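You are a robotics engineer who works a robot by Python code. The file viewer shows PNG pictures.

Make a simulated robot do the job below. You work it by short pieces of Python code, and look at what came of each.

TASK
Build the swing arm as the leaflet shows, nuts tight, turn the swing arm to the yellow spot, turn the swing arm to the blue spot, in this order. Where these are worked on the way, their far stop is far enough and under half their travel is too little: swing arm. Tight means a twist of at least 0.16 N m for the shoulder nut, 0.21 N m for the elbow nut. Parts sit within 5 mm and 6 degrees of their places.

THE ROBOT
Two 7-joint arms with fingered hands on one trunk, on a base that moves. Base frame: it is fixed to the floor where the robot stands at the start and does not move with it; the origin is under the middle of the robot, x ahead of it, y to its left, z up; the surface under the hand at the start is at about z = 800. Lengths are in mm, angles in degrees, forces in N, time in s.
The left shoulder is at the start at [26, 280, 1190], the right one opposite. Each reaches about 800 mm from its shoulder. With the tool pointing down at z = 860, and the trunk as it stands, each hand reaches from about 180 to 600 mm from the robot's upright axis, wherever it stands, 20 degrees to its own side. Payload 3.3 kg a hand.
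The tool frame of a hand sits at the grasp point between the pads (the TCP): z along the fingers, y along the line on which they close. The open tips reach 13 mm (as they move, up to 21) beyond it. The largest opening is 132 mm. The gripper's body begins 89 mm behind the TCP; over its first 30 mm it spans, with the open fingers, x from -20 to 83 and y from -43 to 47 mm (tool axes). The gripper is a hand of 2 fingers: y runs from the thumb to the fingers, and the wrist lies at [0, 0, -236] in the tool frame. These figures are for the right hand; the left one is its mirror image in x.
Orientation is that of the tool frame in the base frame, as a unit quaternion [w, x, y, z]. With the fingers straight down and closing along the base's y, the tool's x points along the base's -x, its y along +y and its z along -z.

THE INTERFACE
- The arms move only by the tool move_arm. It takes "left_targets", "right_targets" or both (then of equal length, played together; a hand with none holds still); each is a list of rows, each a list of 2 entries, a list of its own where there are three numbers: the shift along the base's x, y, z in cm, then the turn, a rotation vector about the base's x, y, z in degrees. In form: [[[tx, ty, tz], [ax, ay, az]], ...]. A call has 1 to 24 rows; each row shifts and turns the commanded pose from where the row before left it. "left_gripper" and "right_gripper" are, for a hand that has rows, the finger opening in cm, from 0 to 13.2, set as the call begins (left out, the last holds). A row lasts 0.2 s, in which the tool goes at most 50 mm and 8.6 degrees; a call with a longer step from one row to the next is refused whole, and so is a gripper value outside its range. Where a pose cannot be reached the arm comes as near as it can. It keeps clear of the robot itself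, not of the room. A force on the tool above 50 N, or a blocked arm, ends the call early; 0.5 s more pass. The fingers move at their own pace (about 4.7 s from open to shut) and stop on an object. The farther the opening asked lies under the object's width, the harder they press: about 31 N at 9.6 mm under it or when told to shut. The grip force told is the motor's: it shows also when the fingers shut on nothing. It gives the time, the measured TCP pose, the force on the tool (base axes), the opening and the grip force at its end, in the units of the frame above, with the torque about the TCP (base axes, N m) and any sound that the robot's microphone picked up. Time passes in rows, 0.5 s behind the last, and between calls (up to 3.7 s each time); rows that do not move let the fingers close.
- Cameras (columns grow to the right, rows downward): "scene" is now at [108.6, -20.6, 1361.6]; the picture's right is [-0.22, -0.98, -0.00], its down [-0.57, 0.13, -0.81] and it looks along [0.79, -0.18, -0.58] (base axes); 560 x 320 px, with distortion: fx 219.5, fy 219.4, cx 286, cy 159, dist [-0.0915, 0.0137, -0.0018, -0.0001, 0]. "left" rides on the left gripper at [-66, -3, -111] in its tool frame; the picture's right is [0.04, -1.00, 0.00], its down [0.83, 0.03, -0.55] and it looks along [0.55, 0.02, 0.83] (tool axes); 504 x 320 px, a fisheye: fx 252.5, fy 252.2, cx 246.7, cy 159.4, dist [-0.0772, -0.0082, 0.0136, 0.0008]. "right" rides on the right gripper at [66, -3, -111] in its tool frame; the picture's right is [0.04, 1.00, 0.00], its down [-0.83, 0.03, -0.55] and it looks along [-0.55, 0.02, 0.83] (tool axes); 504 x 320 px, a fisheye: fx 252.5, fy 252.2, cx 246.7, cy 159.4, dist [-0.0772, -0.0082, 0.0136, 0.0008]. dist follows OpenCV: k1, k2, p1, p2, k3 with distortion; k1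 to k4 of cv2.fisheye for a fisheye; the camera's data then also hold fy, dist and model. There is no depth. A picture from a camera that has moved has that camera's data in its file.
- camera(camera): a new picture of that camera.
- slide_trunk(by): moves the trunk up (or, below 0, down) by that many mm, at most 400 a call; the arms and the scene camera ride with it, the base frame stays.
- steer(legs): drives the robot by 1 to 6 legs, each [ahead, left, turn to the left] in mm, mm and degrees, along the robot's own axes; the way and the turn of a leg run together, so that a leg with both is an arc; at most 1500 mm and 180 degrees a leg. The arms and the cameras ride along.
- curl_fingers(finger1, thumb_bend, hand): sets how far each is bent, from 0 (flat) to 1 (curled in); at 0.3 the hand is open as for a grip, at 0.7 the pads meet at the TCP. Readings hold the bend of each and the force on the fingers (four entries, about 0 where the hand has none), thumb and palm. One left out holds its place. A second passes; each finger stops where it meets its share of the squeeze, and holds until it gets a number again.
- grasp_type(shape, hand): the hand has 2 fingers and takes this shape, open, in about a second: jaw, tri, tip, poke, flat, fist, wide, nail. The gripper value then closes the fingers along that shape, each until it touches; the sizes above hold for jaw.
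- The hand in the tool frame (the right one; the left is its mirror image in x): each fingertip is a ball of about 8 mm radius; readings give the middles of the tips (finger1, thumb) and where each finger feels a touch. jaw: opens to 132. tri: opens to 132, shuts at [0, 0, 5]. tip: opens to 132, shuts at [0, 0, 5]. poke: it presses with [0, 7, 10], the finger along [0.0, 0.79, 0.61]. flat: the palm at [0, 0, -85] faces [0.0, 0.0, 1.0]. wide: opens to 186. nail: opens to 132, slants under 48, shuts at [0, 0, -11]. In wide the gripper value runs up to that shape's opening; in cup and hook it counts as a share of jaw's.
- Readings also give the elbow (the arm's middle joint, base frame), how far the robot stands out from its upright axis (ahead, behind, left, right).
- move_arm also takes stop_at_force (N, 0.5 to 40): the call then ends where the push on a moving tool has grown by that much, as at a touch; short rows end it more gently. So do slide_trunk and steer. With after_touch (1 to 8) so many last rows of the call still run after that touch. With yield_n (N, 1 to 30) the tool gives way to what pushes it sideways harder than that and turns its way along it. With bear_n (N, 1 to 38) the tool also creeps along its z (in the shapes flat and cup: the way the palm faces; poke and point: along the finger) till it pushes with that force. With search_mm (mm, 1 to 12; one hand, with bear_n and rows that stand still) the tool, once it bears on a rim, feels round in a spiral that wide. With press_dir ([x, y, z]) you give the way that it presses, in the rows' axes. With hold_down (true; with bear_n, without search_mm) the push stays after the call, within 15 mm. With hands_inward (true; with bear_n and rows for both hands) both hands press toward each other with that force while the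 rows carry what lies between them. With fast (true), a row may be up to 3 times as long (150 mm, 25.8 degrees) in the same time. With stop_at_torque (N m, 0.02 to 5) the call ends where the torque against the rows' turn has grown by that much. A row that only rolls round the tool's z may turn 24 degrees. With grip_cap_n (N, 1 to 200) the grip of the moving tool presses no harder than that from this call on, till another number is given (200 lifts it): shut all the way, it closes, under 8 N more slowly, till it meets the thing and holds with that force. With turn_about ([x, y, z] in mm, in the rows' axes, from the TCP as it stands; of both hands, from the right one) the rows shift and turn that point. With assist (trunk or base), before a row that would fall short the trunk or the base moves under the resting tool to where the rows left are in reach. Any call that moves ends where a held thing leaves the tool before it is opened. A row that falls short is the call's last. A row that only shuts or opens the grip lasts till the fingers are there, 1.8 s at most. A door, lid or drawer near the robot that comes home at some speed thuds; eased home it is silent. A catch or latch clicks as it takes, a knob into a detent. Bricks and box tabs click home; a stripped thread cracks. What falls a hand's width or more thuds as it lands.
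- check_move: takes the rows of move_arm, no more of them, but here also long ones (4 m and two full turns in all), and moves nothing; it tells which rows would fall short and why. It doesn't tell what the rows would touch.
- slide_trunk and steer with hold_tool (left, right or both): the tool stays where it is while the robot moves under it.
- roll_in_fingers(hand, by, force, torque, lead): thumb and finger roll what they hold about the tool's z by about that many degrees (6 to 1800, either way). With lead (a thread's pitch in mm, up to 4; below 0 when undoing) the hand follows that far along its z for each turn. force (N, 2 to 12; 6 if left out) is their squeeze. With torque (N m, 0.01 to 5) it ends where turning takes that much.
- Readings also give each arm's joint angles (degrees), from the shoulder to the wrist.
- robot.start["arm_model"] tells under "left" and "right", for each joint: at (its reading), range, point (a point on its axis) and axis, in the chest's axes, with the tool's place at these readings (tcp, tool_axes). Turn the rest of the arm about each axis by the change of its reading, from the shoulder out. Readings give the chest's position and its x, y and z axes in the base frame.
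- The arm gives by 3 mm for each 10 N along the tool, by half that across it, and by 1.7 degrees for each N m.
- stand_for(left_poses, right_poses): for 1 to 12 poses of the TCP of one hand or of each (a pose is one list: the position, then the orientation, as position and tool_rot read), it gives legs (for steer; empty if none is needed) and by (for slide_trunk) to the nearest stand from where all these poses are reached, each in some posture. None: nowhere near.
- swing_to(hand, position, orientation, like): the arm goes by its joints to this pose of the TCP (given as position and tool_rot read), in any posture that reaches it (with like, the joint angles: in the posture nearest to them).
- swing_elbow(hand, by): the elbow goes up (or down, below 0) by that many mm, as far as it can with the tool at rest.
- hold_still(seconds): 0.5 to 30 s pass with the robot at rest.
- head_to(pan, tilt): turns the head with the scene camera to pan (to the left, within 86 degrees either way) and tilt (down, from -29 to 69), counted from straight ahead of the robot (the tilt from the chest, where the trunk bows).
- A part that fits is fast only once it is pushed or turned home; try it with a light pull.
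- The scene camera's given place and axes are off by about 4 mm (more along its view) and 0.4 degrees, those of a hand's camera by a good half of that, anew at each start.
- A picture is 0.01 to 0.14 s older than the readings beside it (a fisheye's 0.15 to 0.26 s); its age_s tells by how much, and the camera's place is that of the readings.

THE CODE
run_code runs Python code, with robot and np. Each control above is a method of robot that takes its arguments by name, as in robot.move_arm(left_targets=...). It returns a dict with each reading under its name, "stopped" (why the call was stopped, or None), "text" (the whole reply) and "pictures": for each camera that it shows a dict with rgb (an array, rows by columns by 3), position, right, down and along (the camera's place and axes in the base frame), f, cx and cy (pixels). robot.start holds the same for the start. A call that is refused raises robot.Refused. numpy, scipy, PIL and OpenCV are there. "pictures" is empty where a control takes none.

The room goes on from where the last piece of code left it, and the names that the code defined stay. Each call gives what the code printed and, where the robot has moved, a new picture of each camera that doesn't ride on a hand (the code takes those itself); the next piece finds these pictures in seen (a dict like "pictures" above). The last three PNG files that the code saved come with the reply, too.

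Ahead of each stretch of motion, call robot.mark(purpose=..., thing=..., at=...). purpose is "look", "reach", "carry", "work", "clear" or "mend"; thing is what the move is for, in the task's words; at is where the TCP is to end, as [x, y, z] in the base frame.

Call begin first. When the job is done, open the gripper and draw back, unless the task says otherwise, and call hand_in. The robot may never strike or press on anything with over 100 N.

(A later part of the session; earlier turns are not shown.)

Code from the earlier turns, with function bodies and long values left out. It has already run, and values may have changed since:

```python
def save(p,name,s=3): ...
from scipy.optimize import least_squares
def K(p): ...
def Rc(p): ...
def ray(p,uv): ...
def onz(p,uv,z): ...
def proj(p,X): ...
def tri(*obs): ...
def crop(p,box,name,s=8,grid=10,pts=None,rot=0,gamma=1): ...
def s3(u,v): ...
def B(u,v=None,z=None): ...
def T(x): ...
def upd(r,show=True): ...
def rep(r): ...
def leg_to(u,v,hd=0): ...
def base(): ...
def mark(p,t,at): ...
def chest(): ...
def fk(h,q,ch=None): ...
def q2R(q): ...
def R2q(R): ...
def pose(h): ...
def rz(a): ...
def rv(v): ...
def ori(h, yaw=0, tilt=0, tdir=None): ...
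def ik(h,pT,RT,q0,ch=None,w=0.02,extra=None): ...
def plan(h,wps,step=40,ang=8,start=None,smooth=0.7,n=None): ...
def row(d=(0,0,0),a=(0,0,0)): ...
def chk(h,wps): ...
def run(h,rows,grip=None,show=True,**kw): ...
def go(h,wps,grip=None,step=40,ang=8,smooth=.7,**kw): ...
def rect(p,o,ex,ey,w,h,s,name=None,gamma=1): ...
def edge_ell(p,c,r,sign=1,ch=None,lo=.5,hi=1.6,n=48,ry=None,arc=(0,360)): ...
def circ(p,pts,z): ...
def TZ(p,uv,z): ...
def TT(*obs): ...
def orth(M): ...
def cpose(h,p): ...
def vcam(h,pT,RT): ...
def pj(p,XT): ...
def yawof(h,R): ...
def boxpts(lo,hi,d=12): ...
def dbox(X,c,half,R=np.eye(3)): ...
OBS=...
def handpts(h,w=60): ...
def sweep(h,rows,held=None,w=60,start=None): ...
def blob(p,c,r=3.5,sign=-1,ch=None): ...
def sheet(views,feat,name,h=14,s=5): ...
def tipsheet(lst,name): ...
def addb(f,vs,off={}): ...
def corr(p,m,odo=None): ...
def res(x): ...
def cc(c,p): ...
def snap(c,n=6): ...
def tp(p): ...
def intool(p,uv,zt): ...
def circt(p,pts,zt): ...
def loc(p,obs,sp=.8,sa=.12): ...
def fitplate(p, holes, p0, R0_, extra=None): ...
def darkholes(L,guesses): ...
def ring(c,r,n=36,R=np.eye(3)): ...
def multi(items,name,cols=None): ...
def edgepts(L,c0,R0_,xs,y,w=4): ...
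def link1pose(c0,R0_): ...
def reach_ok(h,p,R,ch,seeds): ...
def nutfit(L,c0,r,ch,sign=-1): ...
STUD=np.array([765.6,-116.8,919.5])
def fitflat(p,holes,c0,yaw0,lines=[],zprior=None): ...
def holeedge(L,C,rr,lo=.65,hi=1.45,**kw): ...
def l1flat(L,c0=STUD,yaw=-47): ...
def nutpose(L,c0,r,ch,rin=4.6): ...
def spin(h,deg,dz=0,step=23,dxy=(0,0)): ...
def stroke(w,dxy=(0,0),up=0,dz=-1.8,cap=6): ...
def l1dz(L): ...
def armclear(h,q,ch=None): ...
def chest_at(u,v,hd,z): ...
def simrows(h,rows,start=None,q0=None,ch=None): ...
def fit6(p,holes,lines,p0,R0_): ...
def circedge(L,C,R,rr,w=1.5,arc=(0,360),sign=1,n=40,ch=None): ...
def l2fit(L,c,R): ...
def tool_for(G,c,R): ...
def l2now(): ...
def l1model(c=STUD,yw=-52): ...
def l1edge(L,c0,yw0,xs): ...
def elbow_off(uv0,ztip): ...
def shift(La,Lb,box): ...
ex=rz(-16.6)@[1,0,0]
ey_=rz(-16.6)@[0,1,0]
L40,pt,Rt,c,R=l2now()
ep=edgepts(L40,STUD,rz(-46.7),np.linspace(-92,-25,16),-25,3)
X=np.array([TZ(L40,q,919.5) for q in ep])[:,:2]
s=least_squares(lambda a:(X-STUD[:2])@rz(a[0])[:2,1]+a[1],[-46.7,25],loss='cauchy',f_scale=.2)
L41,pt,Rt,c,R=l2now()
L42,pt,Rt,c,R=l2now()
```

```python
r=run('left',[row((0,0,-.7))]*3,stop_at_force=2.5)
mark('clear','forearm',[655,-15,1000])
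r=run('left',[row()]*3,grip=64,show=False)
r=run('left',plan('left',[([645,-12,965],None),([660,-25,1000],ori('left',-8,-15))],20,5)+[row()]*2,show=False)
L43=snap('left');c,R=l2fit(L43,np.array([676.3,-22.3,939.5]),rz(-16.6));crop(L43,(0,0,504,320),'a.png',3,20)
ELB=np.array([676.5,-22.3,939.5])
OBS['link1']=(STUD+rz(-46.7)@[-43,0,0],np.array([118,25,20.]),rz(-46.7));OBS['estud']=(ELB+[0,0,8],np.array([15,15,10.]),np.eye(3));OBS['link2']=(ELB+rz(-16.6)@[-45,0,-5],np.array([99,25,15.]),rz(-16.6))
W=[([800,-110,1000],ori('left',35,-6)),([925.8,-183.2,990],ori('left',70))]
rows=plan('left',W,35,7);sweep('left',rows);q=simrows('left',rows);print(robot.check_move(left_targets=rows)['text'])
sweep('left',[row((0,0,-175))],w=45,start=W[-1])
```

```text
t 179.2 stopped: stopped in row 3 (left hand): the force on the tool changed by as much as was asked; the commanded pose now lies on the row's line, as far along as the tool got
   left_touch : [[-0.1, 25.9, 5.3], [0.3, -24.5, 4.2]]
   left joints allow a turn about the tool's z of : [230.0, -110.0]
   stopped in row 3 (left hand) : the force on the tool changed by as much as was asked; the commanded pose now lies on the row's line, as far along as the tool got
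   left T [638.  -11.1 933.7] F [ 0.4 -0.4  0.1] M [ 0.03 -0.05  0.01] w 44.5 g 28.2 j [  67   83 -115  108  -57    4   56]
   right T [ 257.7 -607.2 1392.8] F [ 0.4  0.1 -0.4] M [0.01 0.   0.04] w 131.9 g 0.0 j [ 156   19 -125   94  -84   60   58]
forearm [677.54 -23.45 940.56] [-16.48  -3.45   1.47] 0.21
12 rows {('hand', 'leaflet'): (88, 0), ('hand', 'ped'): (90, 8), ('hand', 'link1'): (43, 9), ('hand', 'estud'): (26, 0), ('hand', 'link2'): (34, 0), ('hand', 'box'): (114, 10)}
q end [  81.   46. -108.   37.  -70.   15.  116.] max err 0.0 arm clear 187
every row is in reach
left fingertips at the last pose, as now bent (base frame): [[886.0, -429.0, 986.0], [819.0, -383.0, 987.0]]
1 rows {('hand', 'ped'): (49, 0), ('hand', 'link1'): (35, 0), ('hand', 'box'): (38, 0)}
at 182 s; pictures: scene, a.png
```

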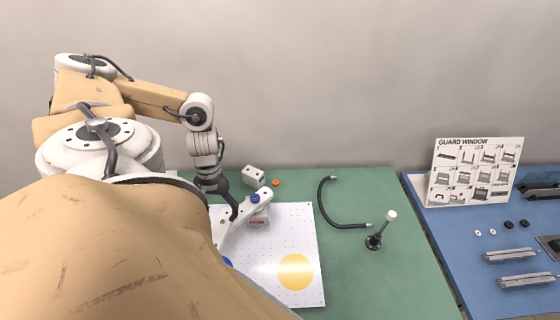

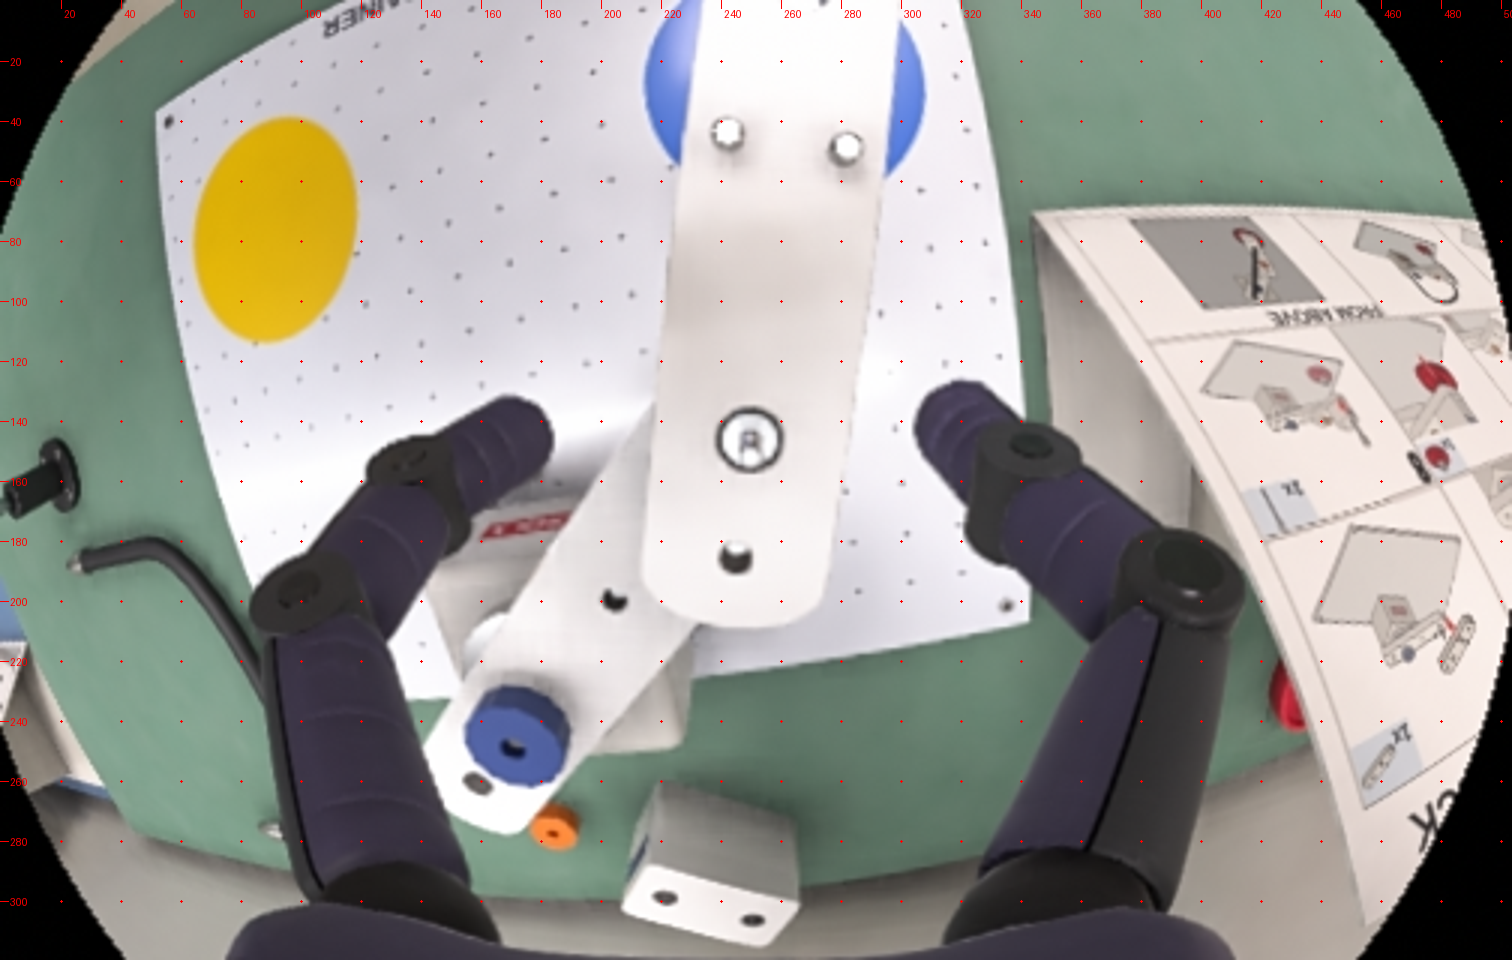

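```python
mark('reach','elbow nut',[926,-183,816])
r=run('left',rows,grip=46,show=False)
r=upd(robot.slide_trunk(by=-152))
```

```text
t 188.4 stopped: None
   left T [ 928.6 -182.8  838.7] F [-1.  -0.7  0.3] M [-0.02  0.05  0.  ] w 45.5 g 0.0 j [ 72  46 -71  26 -80 -10  99]
   right T [ 257.6 -607.2 1241.8] F [ 0.3 -0.8 -0.5] M [-0.02  0.04 -0.01] w 131.9 g 0.0 j [ 158   19 -125   95  -84   60   59]
at 188 s; pictures: scene
```

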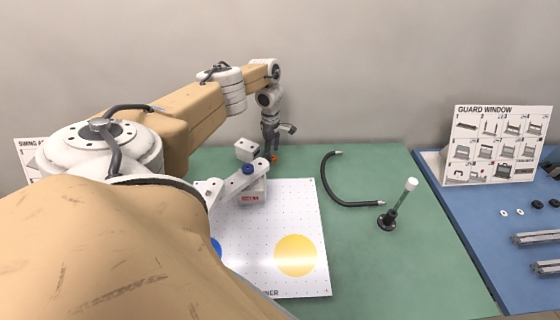

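```python
L44=snap('left');pt,Rt=tp(L44);print(pt,Rt[:,2].round(3).tolist())
ko,ki=nutfit(L44,[925.8,-183.2,818.3],14.5,[1,0,-.5])
for z in(816,818.3):print(circ(L44,ko[1],z),circ(L44,ki[1],z))
crop(L44,(120,60,400,320),'a.png',5,10,pts=np.vstack([ko[1],ki[1]]))
```

```text
[ 927.29 -183.73  839.48] [-0.001, 0.002, -1.0]
[ 925.22 -181.33   14.65] [ 925.   -181.36    3.44]
[ 924.8  -182.41   14.4 ] [ 924.58 -182.44    3.38]
at 188 s; pictures: a.png
```

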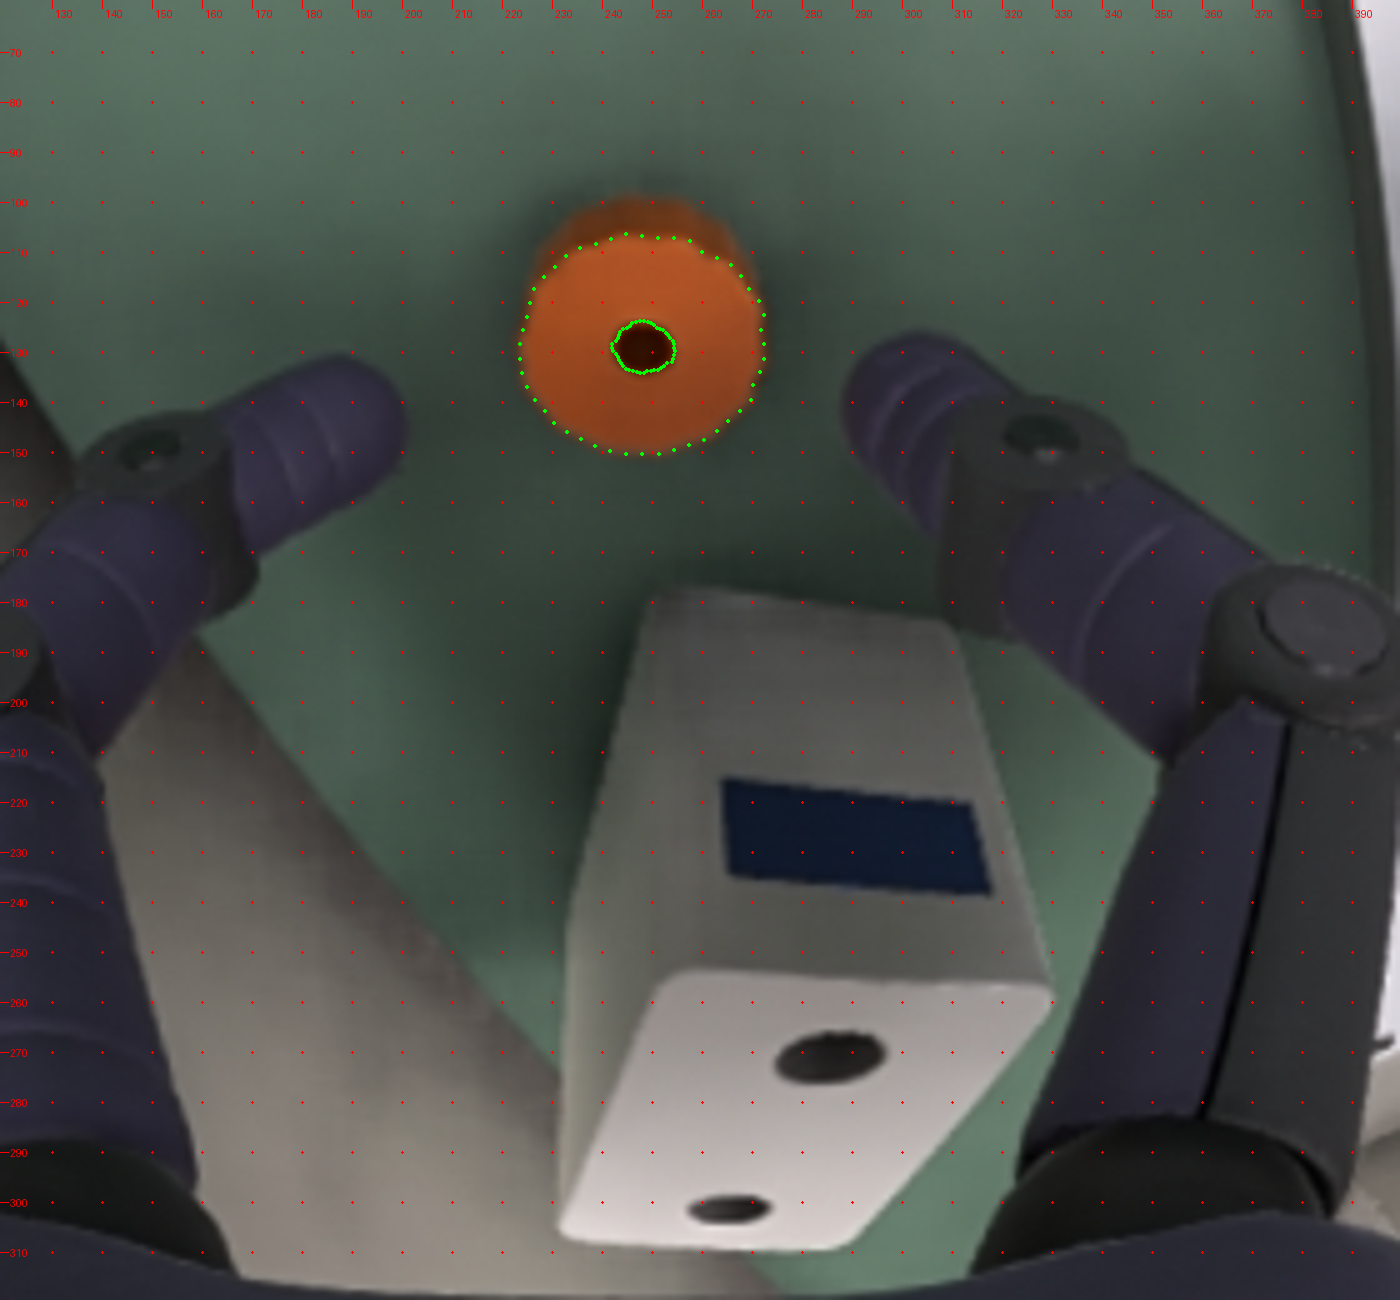

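```python
r=run('left',[row((-2.6,1.3,-10)),row((0,0,-8)),row((0,0,-4.6))]+[row()]*2,stop_at_force=4)
L45=snap('left');pt,Rt=tp(L45);print(pt)
ko,ki=nutfit(L45,pt+[0,0,2],14.5,[1,0,-.5])
for z in(-4,-2,0):print(z,circt(L45,ko[1],z),circt(L45,ki[1],z))
o=circt(L45,ko[1],-2);d=Rt@[o[0],o[1]+.3,0]
if np.hypot(*o[:2])<3:
    r=run('left',[row((d[0],d[1],0))]+[row()]*4,grip=20,grip_cap_n=16)
```

```text
t 189.9 stopped: None
   left_mean force : [-0.6, -0.15, -0.18]
   right_mean force : [0.11, -0.11, -0.17]
   left joints allow a turn about the tool's z of : [310.0, -90.0]
   left T [ 923.7 -181.   816.6] F [-0.5  0.6 -0.2] M [-0.   -0.02  0.  ] w 45.5 g 0.0 j [ 70  44 -72  23 -77  -8  97]
   right T [ 257.8 -607.4 1241.3] F [-0.2  0.3 -0.3] M [ 0.05  0.03 -0.01] w 131.9 g 0.0 j [ 157   19 -125   95  -84   60   59]
[ 924.89 -181.25  816.84]
-4 [-2.33  1.05 13.98] [-2.37  1.08  3.25]
-2 [-1.14  1.16 14.24] [-1.19  1.19  3.31]
0 [ 0.05  1.26 14.5 ] [0.   1.3  3.37]
t 191.4 stopped: None
   left_mean force : [-0.08, 0.3, 0.03]
   left_touch : [[0.3, 14.4, 3.7], [-0.9, -13.9, 3.5]]
   right_mean force : [-0.35, -0.09, -0.1]
   left joints allow a turn about the tool's z of : [310.0, -90.0]
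   left T [ 925.  -183.4  816.2] F [0.4 0.3 0.1] M [0.   0.   0.02] w 25.7 g 16.3 j [ 70  43 -73  20 -77  -8  96]
   right T [ 257.8 -607.3 1241.3] F [-0.2 -0.1  0.5] M [-0.02  0.    0.01] w 131.9 g 0.1 j [ 157   19 -125   95  -84   60   59]
at 191 s; pictures: scene
```

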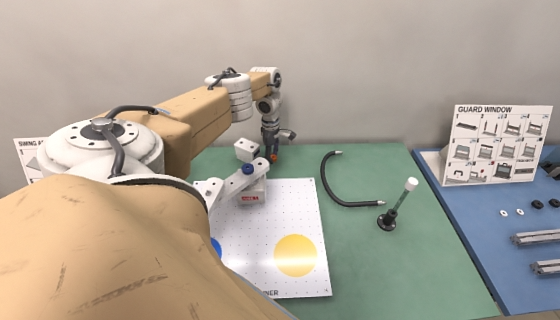

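```python
mark('carry','elbow nut',[676.5,-22.3,962])
r=upd(robot.slide_trunk(by=180),False)
YW=72
W=[([770,-150,992],ori('left',71)),(ELB+rz(YW)@[-80,0,44],ori('left',YW)),(ELB+rz(YW)@[-46,0,37],ori('left',YW))]
rows=plan('left',W,35,7);sweep('left',rows,w=30);t_=robot.check_move(left_targets=rows+[row(rz(YW)@[46,0,-20])])['text'];print(t_)
if t_.startswith('every'): r=run('left',rows+[row()]*2)
```

```text
10 rows {('hand', 'ped'): (72, 9), ('hand', 'link1'): (24, 9), ('hand', 'box'): (119, 0), ('hand', 'link2'): (18, 9), ('hand', 'estud'): (20, 9)}
every row is in reach
left fingertips at the last pose, as now bent (base frame): [[665.0, -200.0, 952.0], [633.0, -179.0, 952.0]]
t 198.1 stopped: None
   left_mean force : [-0.24, 0.03, -0.2]
   left_touch : [[1.0, 13.9, 3.8], [-1.2, -14.5, 3.9]]
   right_mean force : [-0.08, 0.14, -0.12]
   left joints allow a turn about the tool's z of : [330.0, -10.0]
   left T [663.8 -67.1 977. ] F [-0.4 -0.   0. ] M [ 0.02 -0.    0.02] w 25.7 g 16.8 j [ 29  84 -72 129 -57 -30 158]
   right T [ 257.7 -607.7 1420.1] F [-1.  -0.7 -0.4] M [ 0.02  0.03 -0.01] w 131.9 g 0.1 j [ 156   18 -125   94  -84   60   58]
at 198 s; pictures: scene
```

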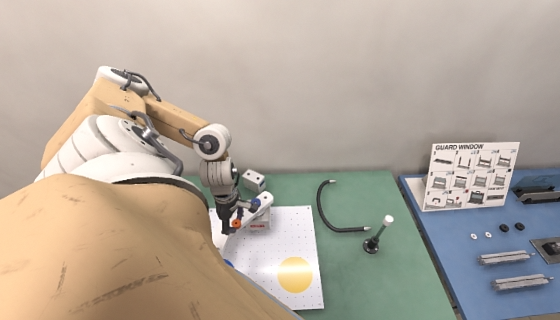

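```python
L46=snap('left');pt,Rt=tp(L46);print(pt,Rt[:,2].round(3).tolist())
c,R=l2fit(L46,np.array([676.3,-22.3,940.7]),rz(-16.6)@rv([0,-3.4,0]))
cn,Rn_=nutpose(L46,[0,0,-2],14.3,[1,0,-.8],3.3)
crop(L46,(0,0,504,320),'a.png',3,20)
crop(L46,(170,100,300,220),'b.png',9,5,pts=pj(L46,np.vstack([ring(c,8.28,R=R),ring(ELB+[0,0,13],2.4,16)])))
```

```text
[663.86 -66.71 976.4 ] [0.003, -0.004, -1.0]
forearm [676.24 -22.43 940.4 ] [-16.52  -2.85  -1.33] 0.19
nut in tool [ 0.63  0.44 -1.83] normal(table) [0.055, -0.005, 0.998] 0.31801509030223324 at [664.47 -66.24 978.23]
at 198 s; pictures: a.png, b.png
```

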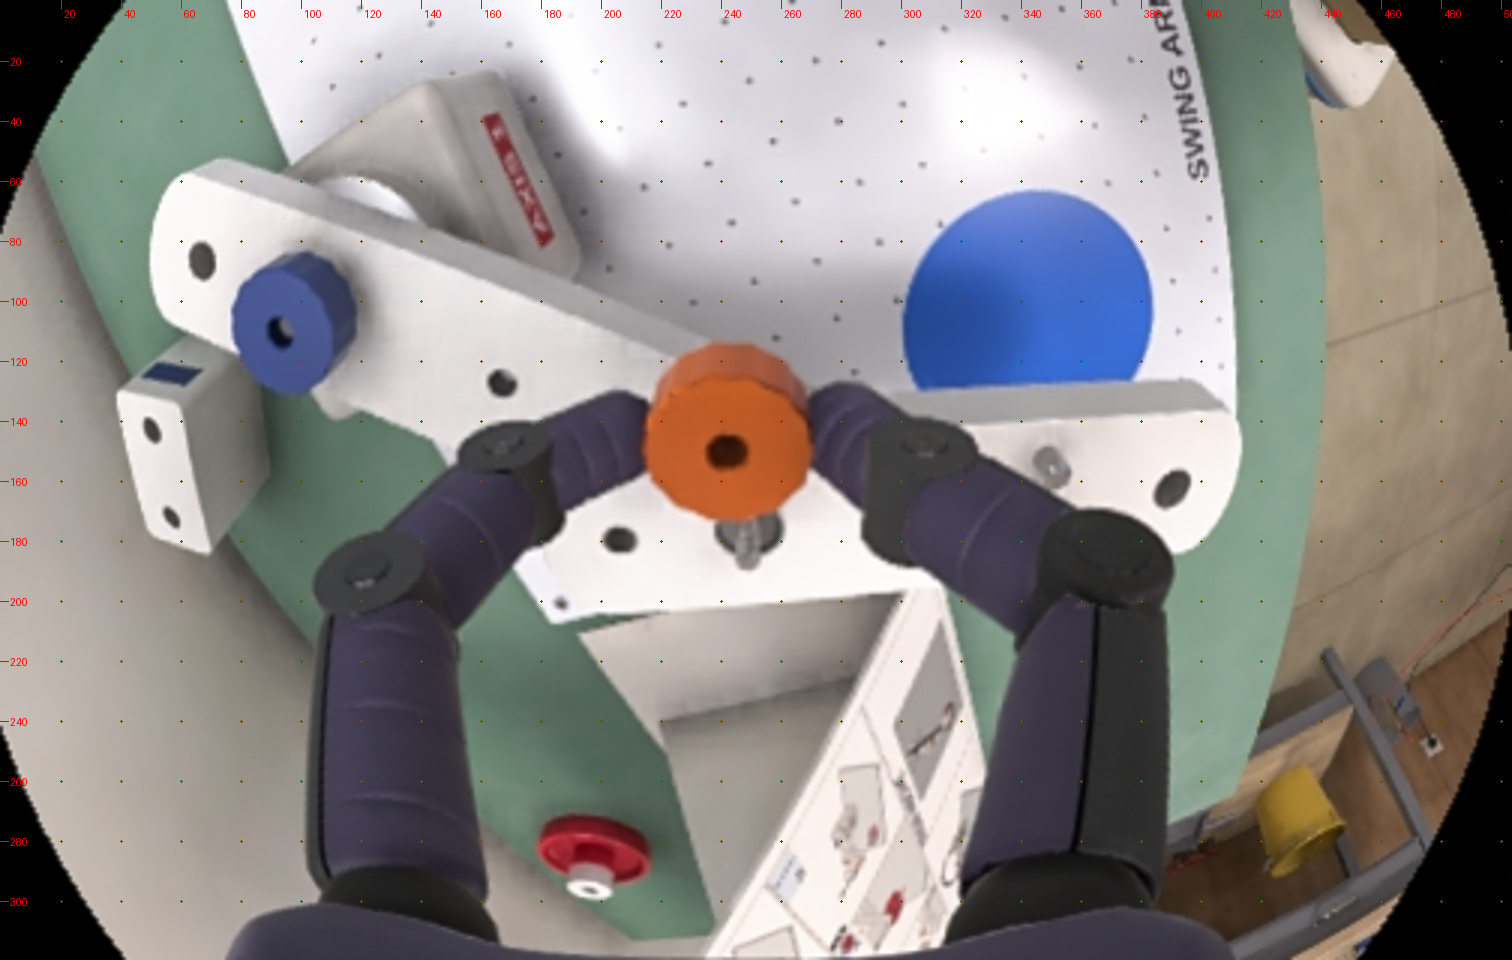

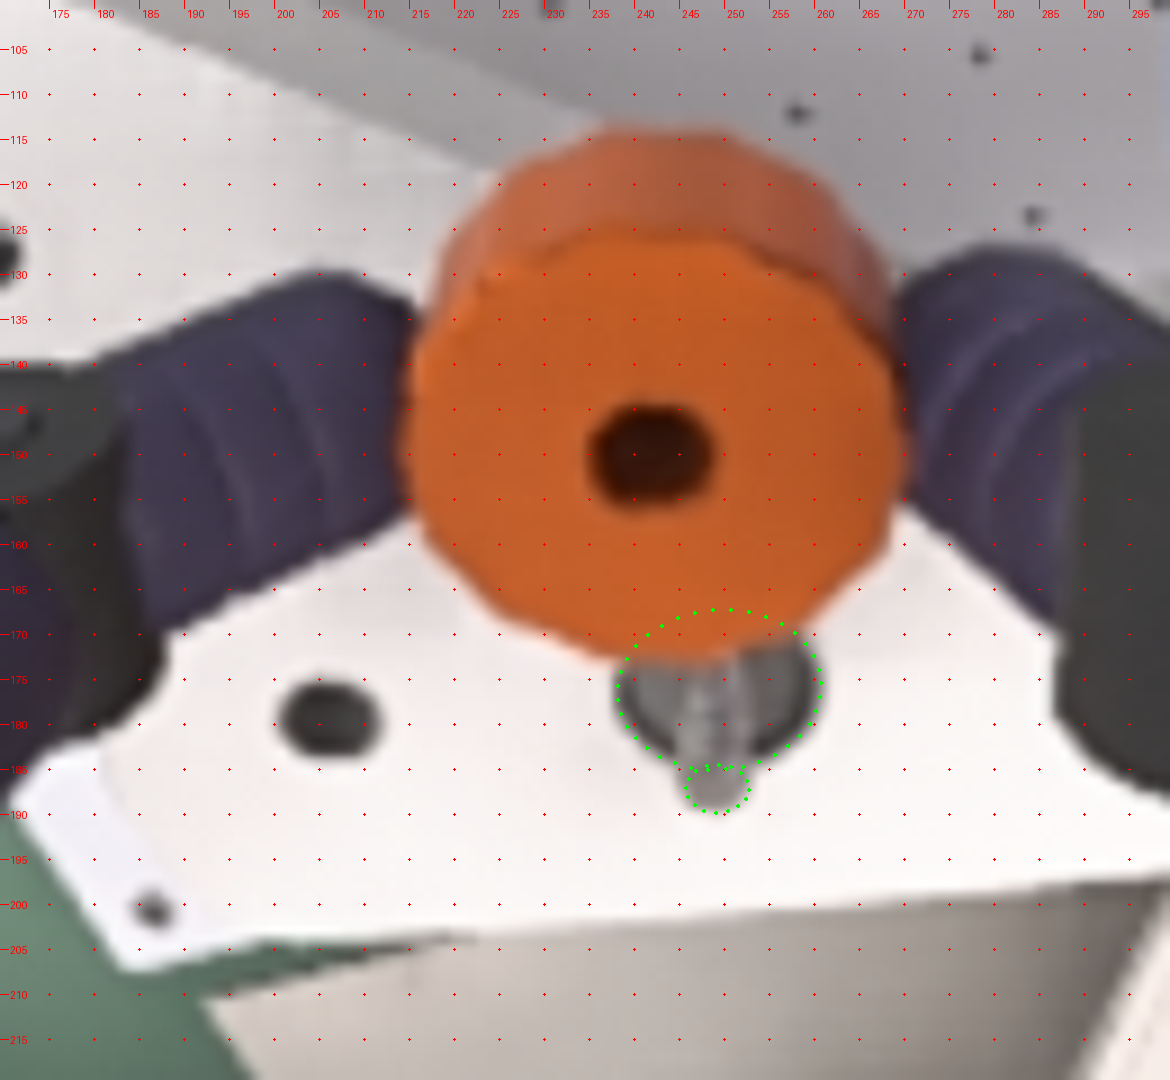

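```python
tipE=TZ(L46,(248.8,187.0),952.5);offE=tipE-c;cF,RF=c,R;d=tipE-cn;print(tipE,d)
r=run('left',[row((d[0]/3,d[1]/3,-1.3))]*3+[row()]*4,show=False)
def nutoff():
    L=snap('left');c,R=l2fit(L,cF,RF);cn,Rn_=nutpose(L,[.6,.4,-2],14.3,[1,0,-.8],3.3);pt,Rt=tp(L)
    ki=holeedge(L,cn,3.3,ch=[1,0,0],lo=.6,hi=1.5);n2=pt+Rt@[*circt(L,ki[1],-2)[:2],-2]
    d=c+offE-n2;print('stud tip - nut top',d,'nut top over link',n2[2]-c[2]);return L,d
L47,d=nutoff();crop(L47,(120,60,420,230),'b.png',5,10)
```

```text
[676.72 -22.54 952.5 ] [ 12.25  43.71 -25.73]
forearm [675.5  -21.35 940.56] [-16.64  -2.84  -1.34] 0.18
nut in tool [ 0.6   0.3  -1.86] normal(table) [0.025, 0.002, 1.0] 0.30568161808333505 at [674.46 -20.9  974.12]
stud tip - nut top [  1.52  -0.35 -21.61] nut top over link 33.70691977933075
at 200 s; pictures: scene, b.png
```

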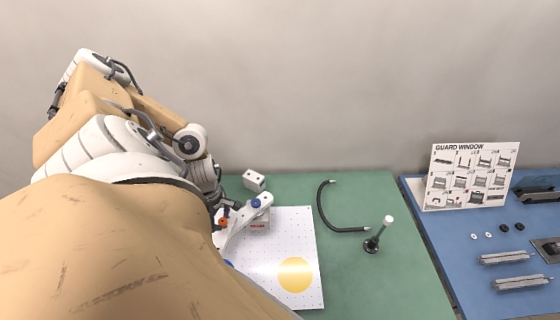

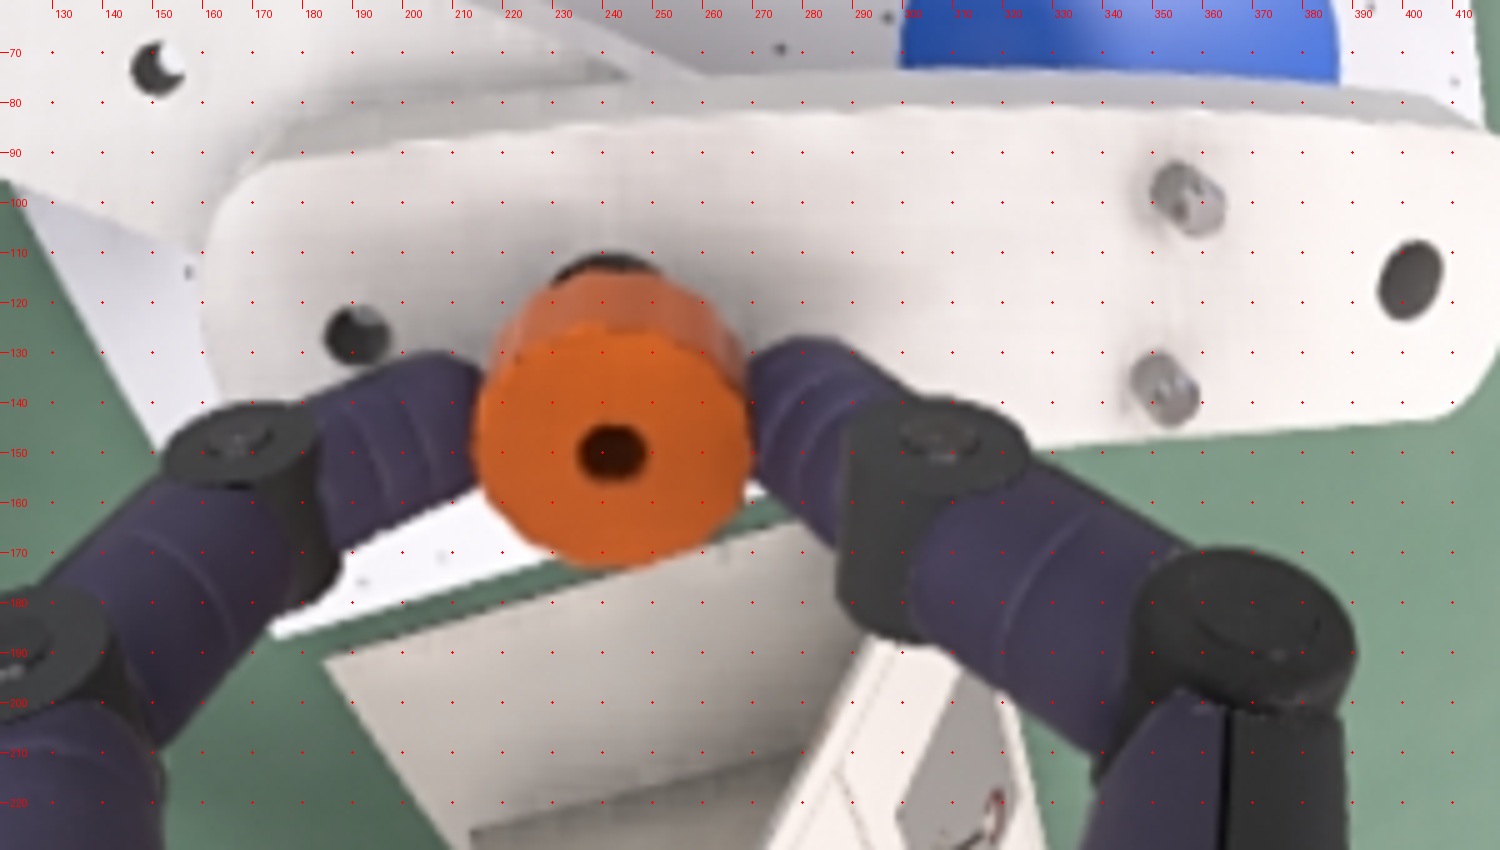

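```python
r=run('left',[row((d[0],d[1],-1.5))]+[row()]*3,show=False)
L48,d=nutoff()
r=run('left',[row((d[0],d[1],-.5))]+[row((0,0,-1))]*14,stop_at_force=2)
L49,d=nutoff();crop(L49,(120,60,420,230),'b.png',5,10)
```

```text
forearm [675.07 -23.63 941.54] [-16.83  -3.5   -0.86] 0.16
nut in tool [ 0.7   0.19 -1.59] normal(table) [-0.002, -0.015, 1.0] 0.29215795411702244 at [676.18 -23.95 972.44]
stud tip - nut top [ -0.56   0.52 -19.21] nut top over link 31.313549035446727
t 202.0 stopped: stopped in row 5 (left hand): the force on the tool changed by as much as was asked; the commanded pose now lies on the row's line, as far along as the tool got
   left_touch : [[-0.5, 13.8, 4.4], [-1.1, -14.2, 3.7]]
   left joints allow a turn about the tool's z of : [310.0, -20.0]
   stopped in row 5 (left hand) : the force on the tool changed by as much as was asked; the commanded pose now lies on the row's line, as far along as the tool got
   left T [673.7 -24.5 966.7] F [-0.1  1.1  1.8] M [-0.03  0.04 -0.02] w 25.8 g 15.8 j [ 23  92 -76 126 -42 -26 146]
   right T [ 257.7 -607.7 1420.1] F [ 0.9 -0.2  0.3] M [-0.01 -0.    0.04] w 131.9 g 0.0 j [ 156   18 -125   94  -84   60   58]
forearm [675.51 -23.95 941.07] [-16.62  -3.22  -1.08] 0.26
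nut in tool [ 0.49  0.03 -1.75] normal(table) [-0.057, -0.062, 0.996] 0.25548364567361176 at [674.78 -24.02 969.05]
stud tip - nut top [  1.15   0.17 -16.13] nut top over link 28.234790072908822
at 202 s; pictures: scene, b.png
```

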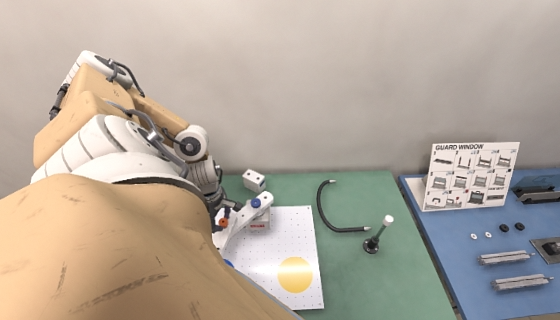

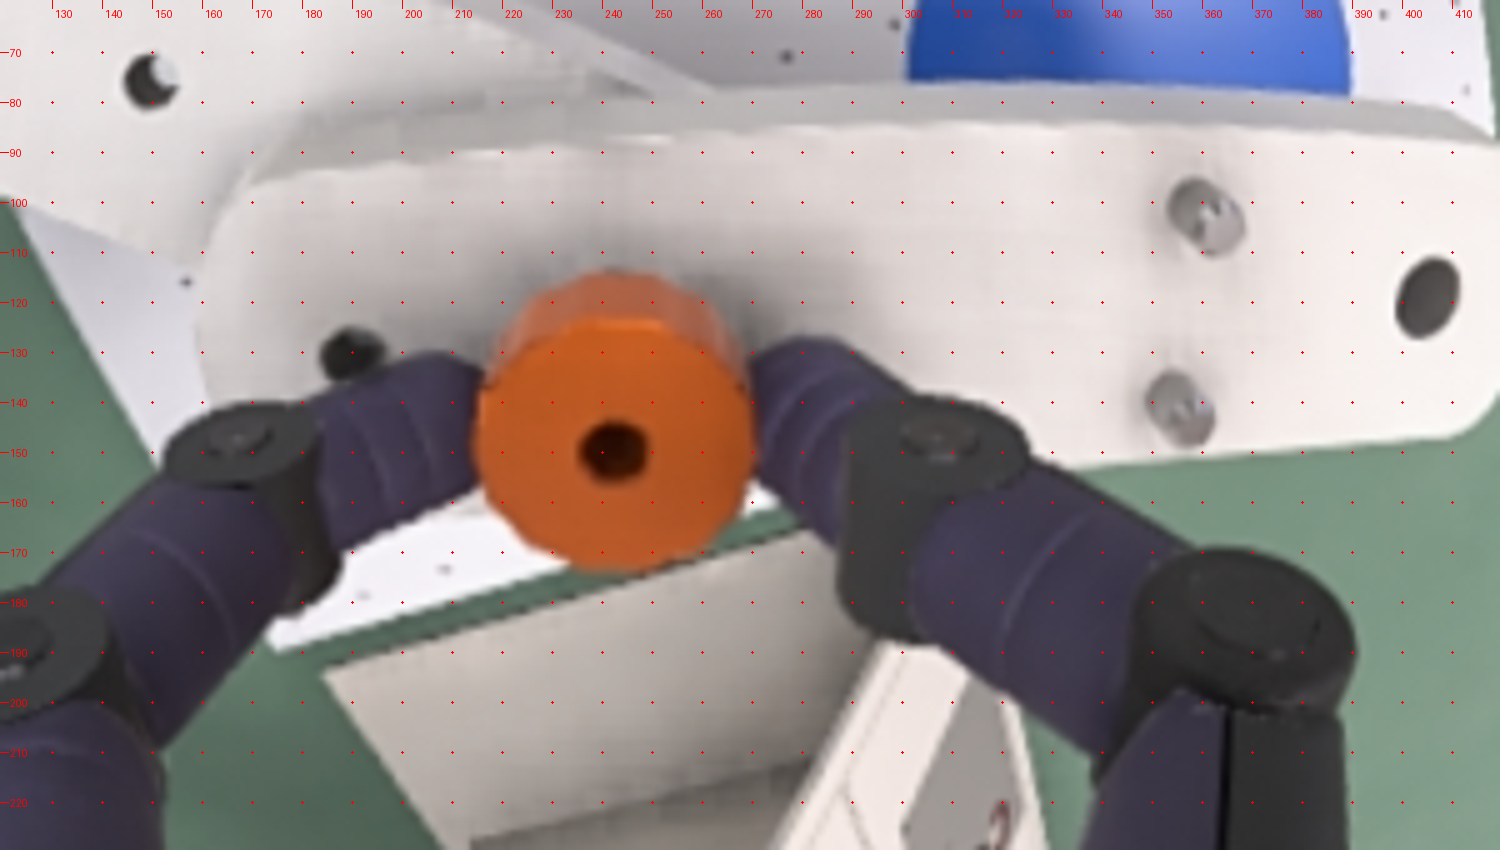

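```python
r=run('left',[row((1.0,.6,.3))]+[row()]*3,show=False)
L50,d=nutoff()
r=run('left',[row((0,0,-.8))]*12,stop_at_force=2)
L51,d=nutoff();multi([(L50,(190,100,300,190),7,10),(L51,(190,100,300,190),7,10)],'b.png')
```

```text
forearm [675.29 -23.3  943.21] [-16.89  -3.86  -1.34] 0.22
nut in tool [ 0.43 -0.01 -2.16] normal(table) [0.001, -0.012, 1.0] 0.31349297650472385 at [676.25 -23.33 971.17]
stud tip - nut top [ -0.56  -0.16 -15.71] nut top over link 27.805987225397985
t 203.9 stopped: stopped in row 2 (left hand): the force on the tool changed by as much as was asked; the commanded pose now lies on the row's line, as far along as the tool got
   left_touch : [[-0.1, 13.1, 4.5], [-0.5, -13.5, 3.9]]
   left joints allow a turn about the tool's z of : [310.0, -20.0]
   stopped in row 2 (left hand) : the force on the tool changed by as much as was asked; the commanded pose now lies on the row's line, as far along as the tool got
   left T [674.8 -23.  968.6] F [0.3 0.5 0.7] M [-0.01  0.03  0.01] w 25.8 g 16.4 j [ 23  92 -76 126 -42 -26 146]
   right T [ 257.6 -607.7 1420.1] F [-0.3 -0.3  1.1] M [0.02 0.04 0.04] w 131.9 g 0.0 j [ 156   18 -125   94  -84   60   58]
forearm [674.03 -23.59 941.98] [-16.73  -4.12  -1.38] 0.25
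nut in tool [ 0.36 -0.03 -2.09] normal(table) [-0.011, -0.025, 1.0] 0.3289802840234296 at [676.28 -23.38 969.59]
stud tip - nut top [ -1.91  -0.46 -15.42] nut top over link 27.516310105162233
at 204 s; pictures: scene, b.png
```

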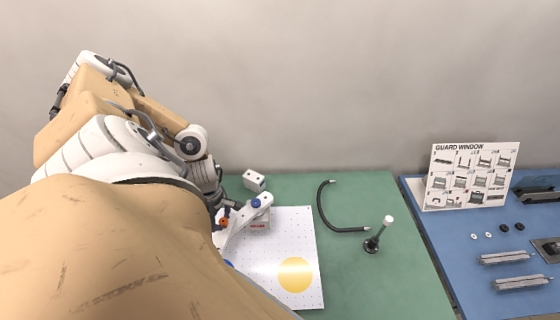

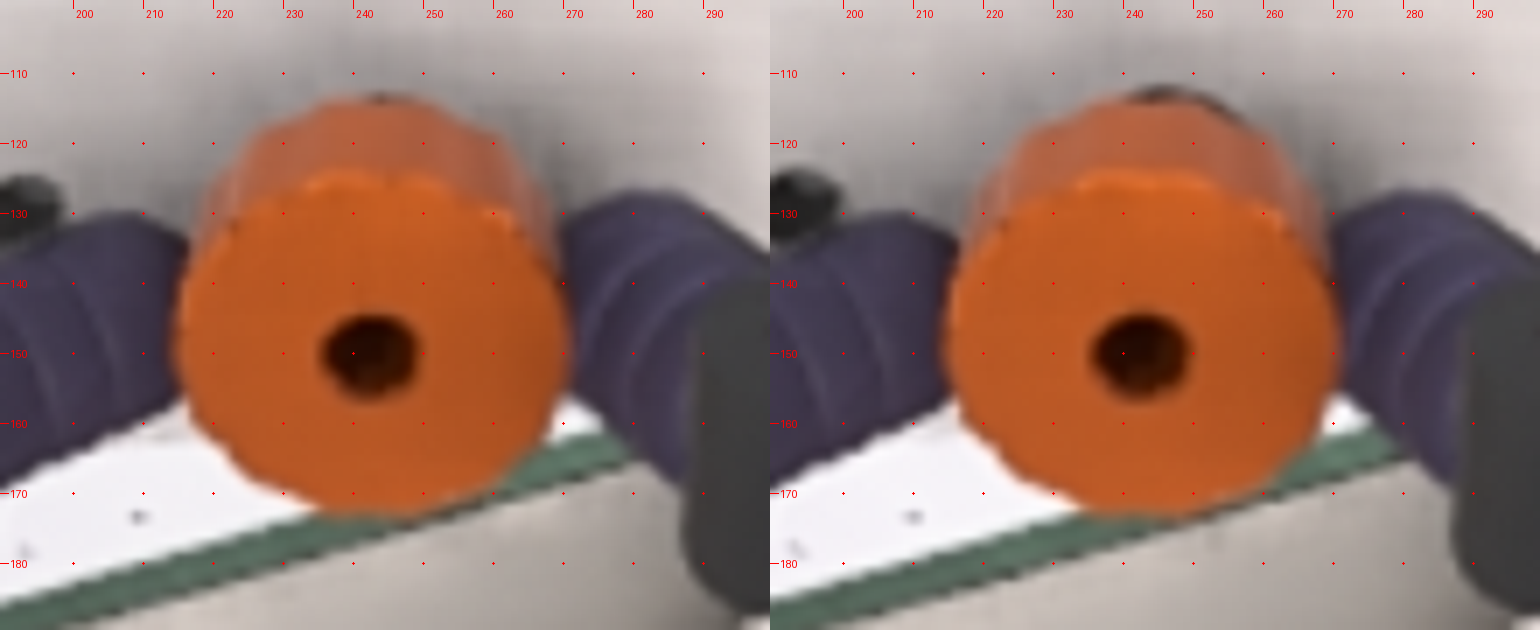

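```python
def l1ref(L,c=STUD,yw=-46.7,zp=None):
    for w in(2.5,1.2):
        R=rz(yw)
        hl=[((x_,0),rr,circedge(L,c+R@[x_,0,0],R,rr,w)) for x_,rr in((45,6.1),(-60,4.1))]
        ln=[(-25,edgepts(L,c,R,np.linspace(-70,50,16),-25,w))]
        c,yw,e=fitflat(L,[k for k in hl if len(k[2])],c,yw,ln,zprior=zp)
    return c,yw,e
for L in(L46,L47,L48,L49,L50,L51):
    c_,y_,e=l1ref(L);pt,Rt=tp(L);tip=c_+rz(y_)@[-130,0,32.7]
    ki=holeedge(L,pt+Rt@[.5,.2,-2],3.3,ch=[1,0,0],lo=.6,hi=1.5);n2=pt+Rt@[*circt(L,ki[1],-2)[:2],-2]
    print(c_,round(y_,2),round(e,2),'tip',tip,'tip-nut',tip-n2, (TZ(L,(248.8,187),tip[2])-tip) if L is L46 else '')
crop(L51,(0,0,504,320),'a.png',3,20,pts=pj(L51,l1model(c_,y_)))
```

```text
[ 767.04 -116.36  918.68] -46.26 0.12 tip [677.17 -22.43 951.38] tip-nut [ 12.73  43.97 -27.03] [-0.13  0.77  0.  ]
[ 766.1  -115.16  918.82] -46.31 0.11 tip [676.3  -21.16 951.52] tip-nut [  1.83  -0.05 -22.74] 
[ 766.32 -117.24  918.99] -46.27 0.12 tip [676.45 -23.31 951.69] tip-nut [  0.34   0.96 -21.16] 
[ 766.34 -117.29  918.87] -46.19 0.1 tip [676.35 -23.48 951.57] tip-nut [  1.5    0.75 -17.74] 
[ 766.33 -116.26  920.68] -46.13 0.11 tip [676.24 -22.54 953.38] tip-nut [ -0.1    0.71 -17.64] 
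[ 765.46 -116.91  919.2 ] -46.18 0.15 tip [675.46 -23.1  951.9 ] tip-nut [ -0.97   0.14 -17.6 ]
at 204 s; pictures: a.png
```

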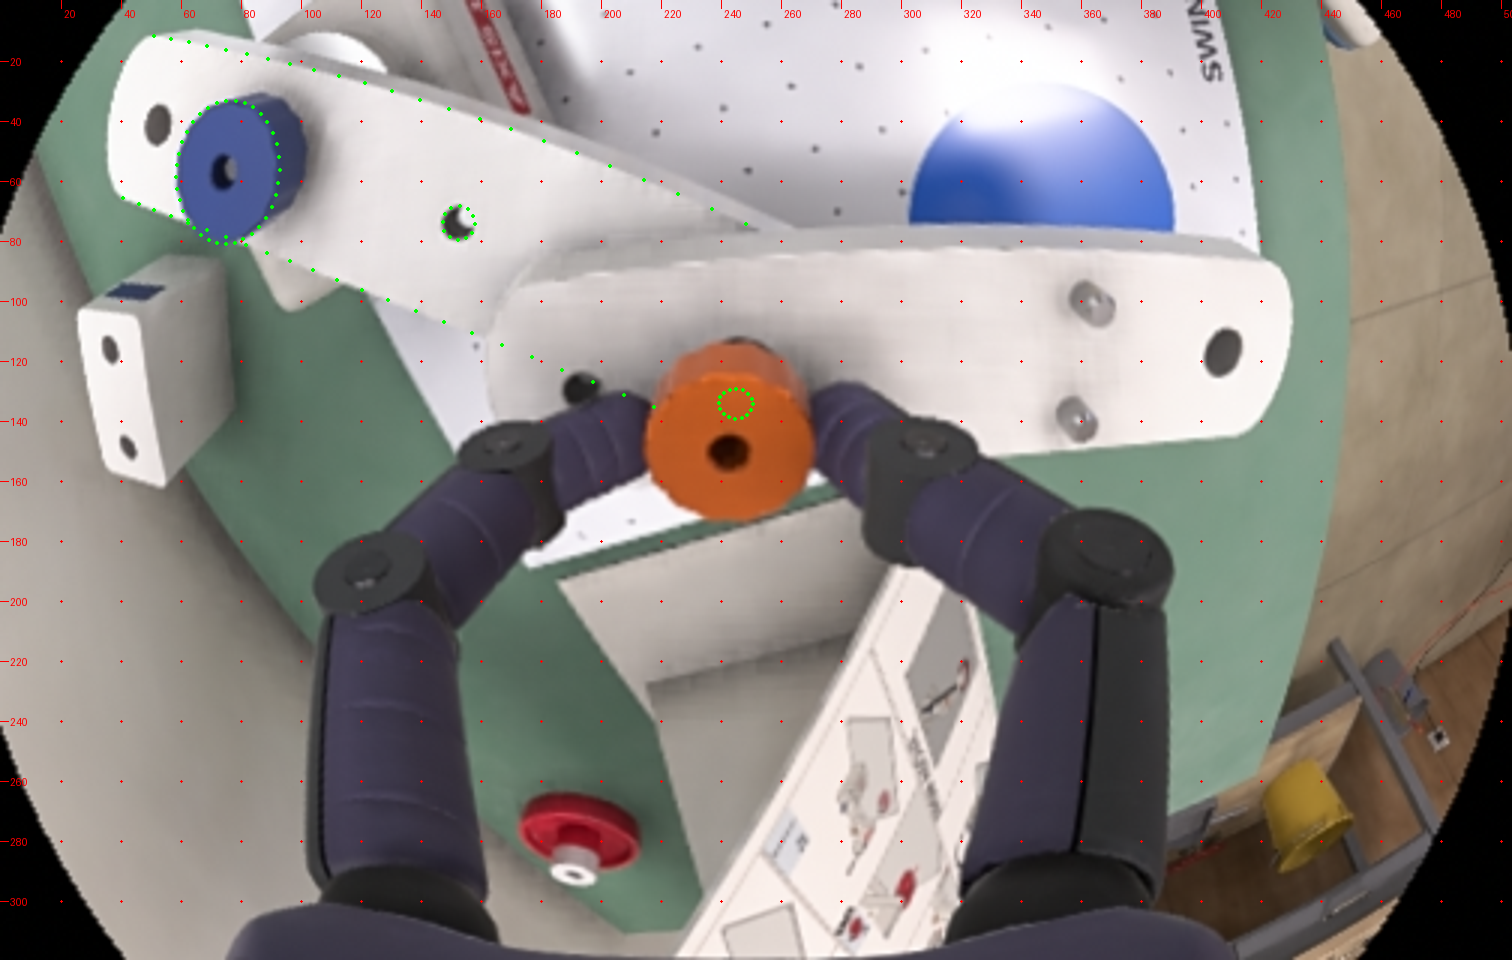

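```python
mark('work','elbow nut',[676.3,-22.8,956])
r=run('left',[row((-1.1,.1,.2))]+[row()]*3,show=False)
L=snap('left');c_,y_,e=l1ref(L);pt,Rt=tp(L);tip=c_+rz(y_)@[-130,0,32.7];cn,Rn_=nutpose(L,[.5,.1,-2],14.3,[1,0,-.8],3.3);print(tip-cn)
r=run('left',spin('left',88,step=15)+[row()]*3,bear_n=2.5,stop_at_torque=.12)
```

```text
nut in tool [ 0.4  -0.   -2.18] normal(table) [-0.019, -0.016, 1.0] 0.29635726303806204 at [674.27 -23.55 971.96]
[  1.01   0.68 -18.84]
t 206.7 stopped: None
   left_mean force : [0.81, 0.35, 0.12]
   left_touch : [[0.6, 14.9, 4.2], [-0.6, -13.5, 4.2]]
   right_mean force : [-0.2, -0.43, -0.07]
   left joints allow a turn about the tool's z of : [230.0, -110.0]
   left T [674.3 -22.6 962.9] F [ 0.3  0.2 -1.2] M [ 0.02  0.   -0.03] w 25.3 g 16.0 j [ 20  91 -74 125 -41 -26  57]
   right T [ 257.7 -607.7 1420.1] F [ 0.3  0.3 -0.2] M [ 0.03 -0.    0.  ] w 131.9 g 0.1 j [ 156   19 -125   94  -84   60   58]
at 207 s; pictures: scene
```

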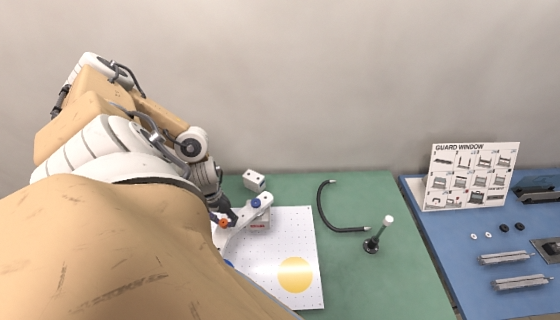

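```python
L52=snap('left');c_,y_,e=l1ref(L52);pt,Rt=tp(L52);tip=c_+rz(y_)@[-130,0,32.7];cn,Rn_=nutpose(L52,[.5,.1,-2],14.3,[1,0,-.8],3.3);print(c_,y_,e,tip-cn)
crop(L52,(0,0,504,320),'a.png',3,20,pts=pj(L52,l1model(c_,y_)))
```

```text
nut in tool [ 0.29 -0.02 -1.85] normal(table) [-0.053, -0.022, 0.998] 0.33784616729285766 at [673.54 -23.93 965.42]
[ 764.69 -117.34  918.32] -46.414466037523844 0.34467329794616175 [  1.52   0.76 -14.4 ]
at 207 s; pictures: a.png
```

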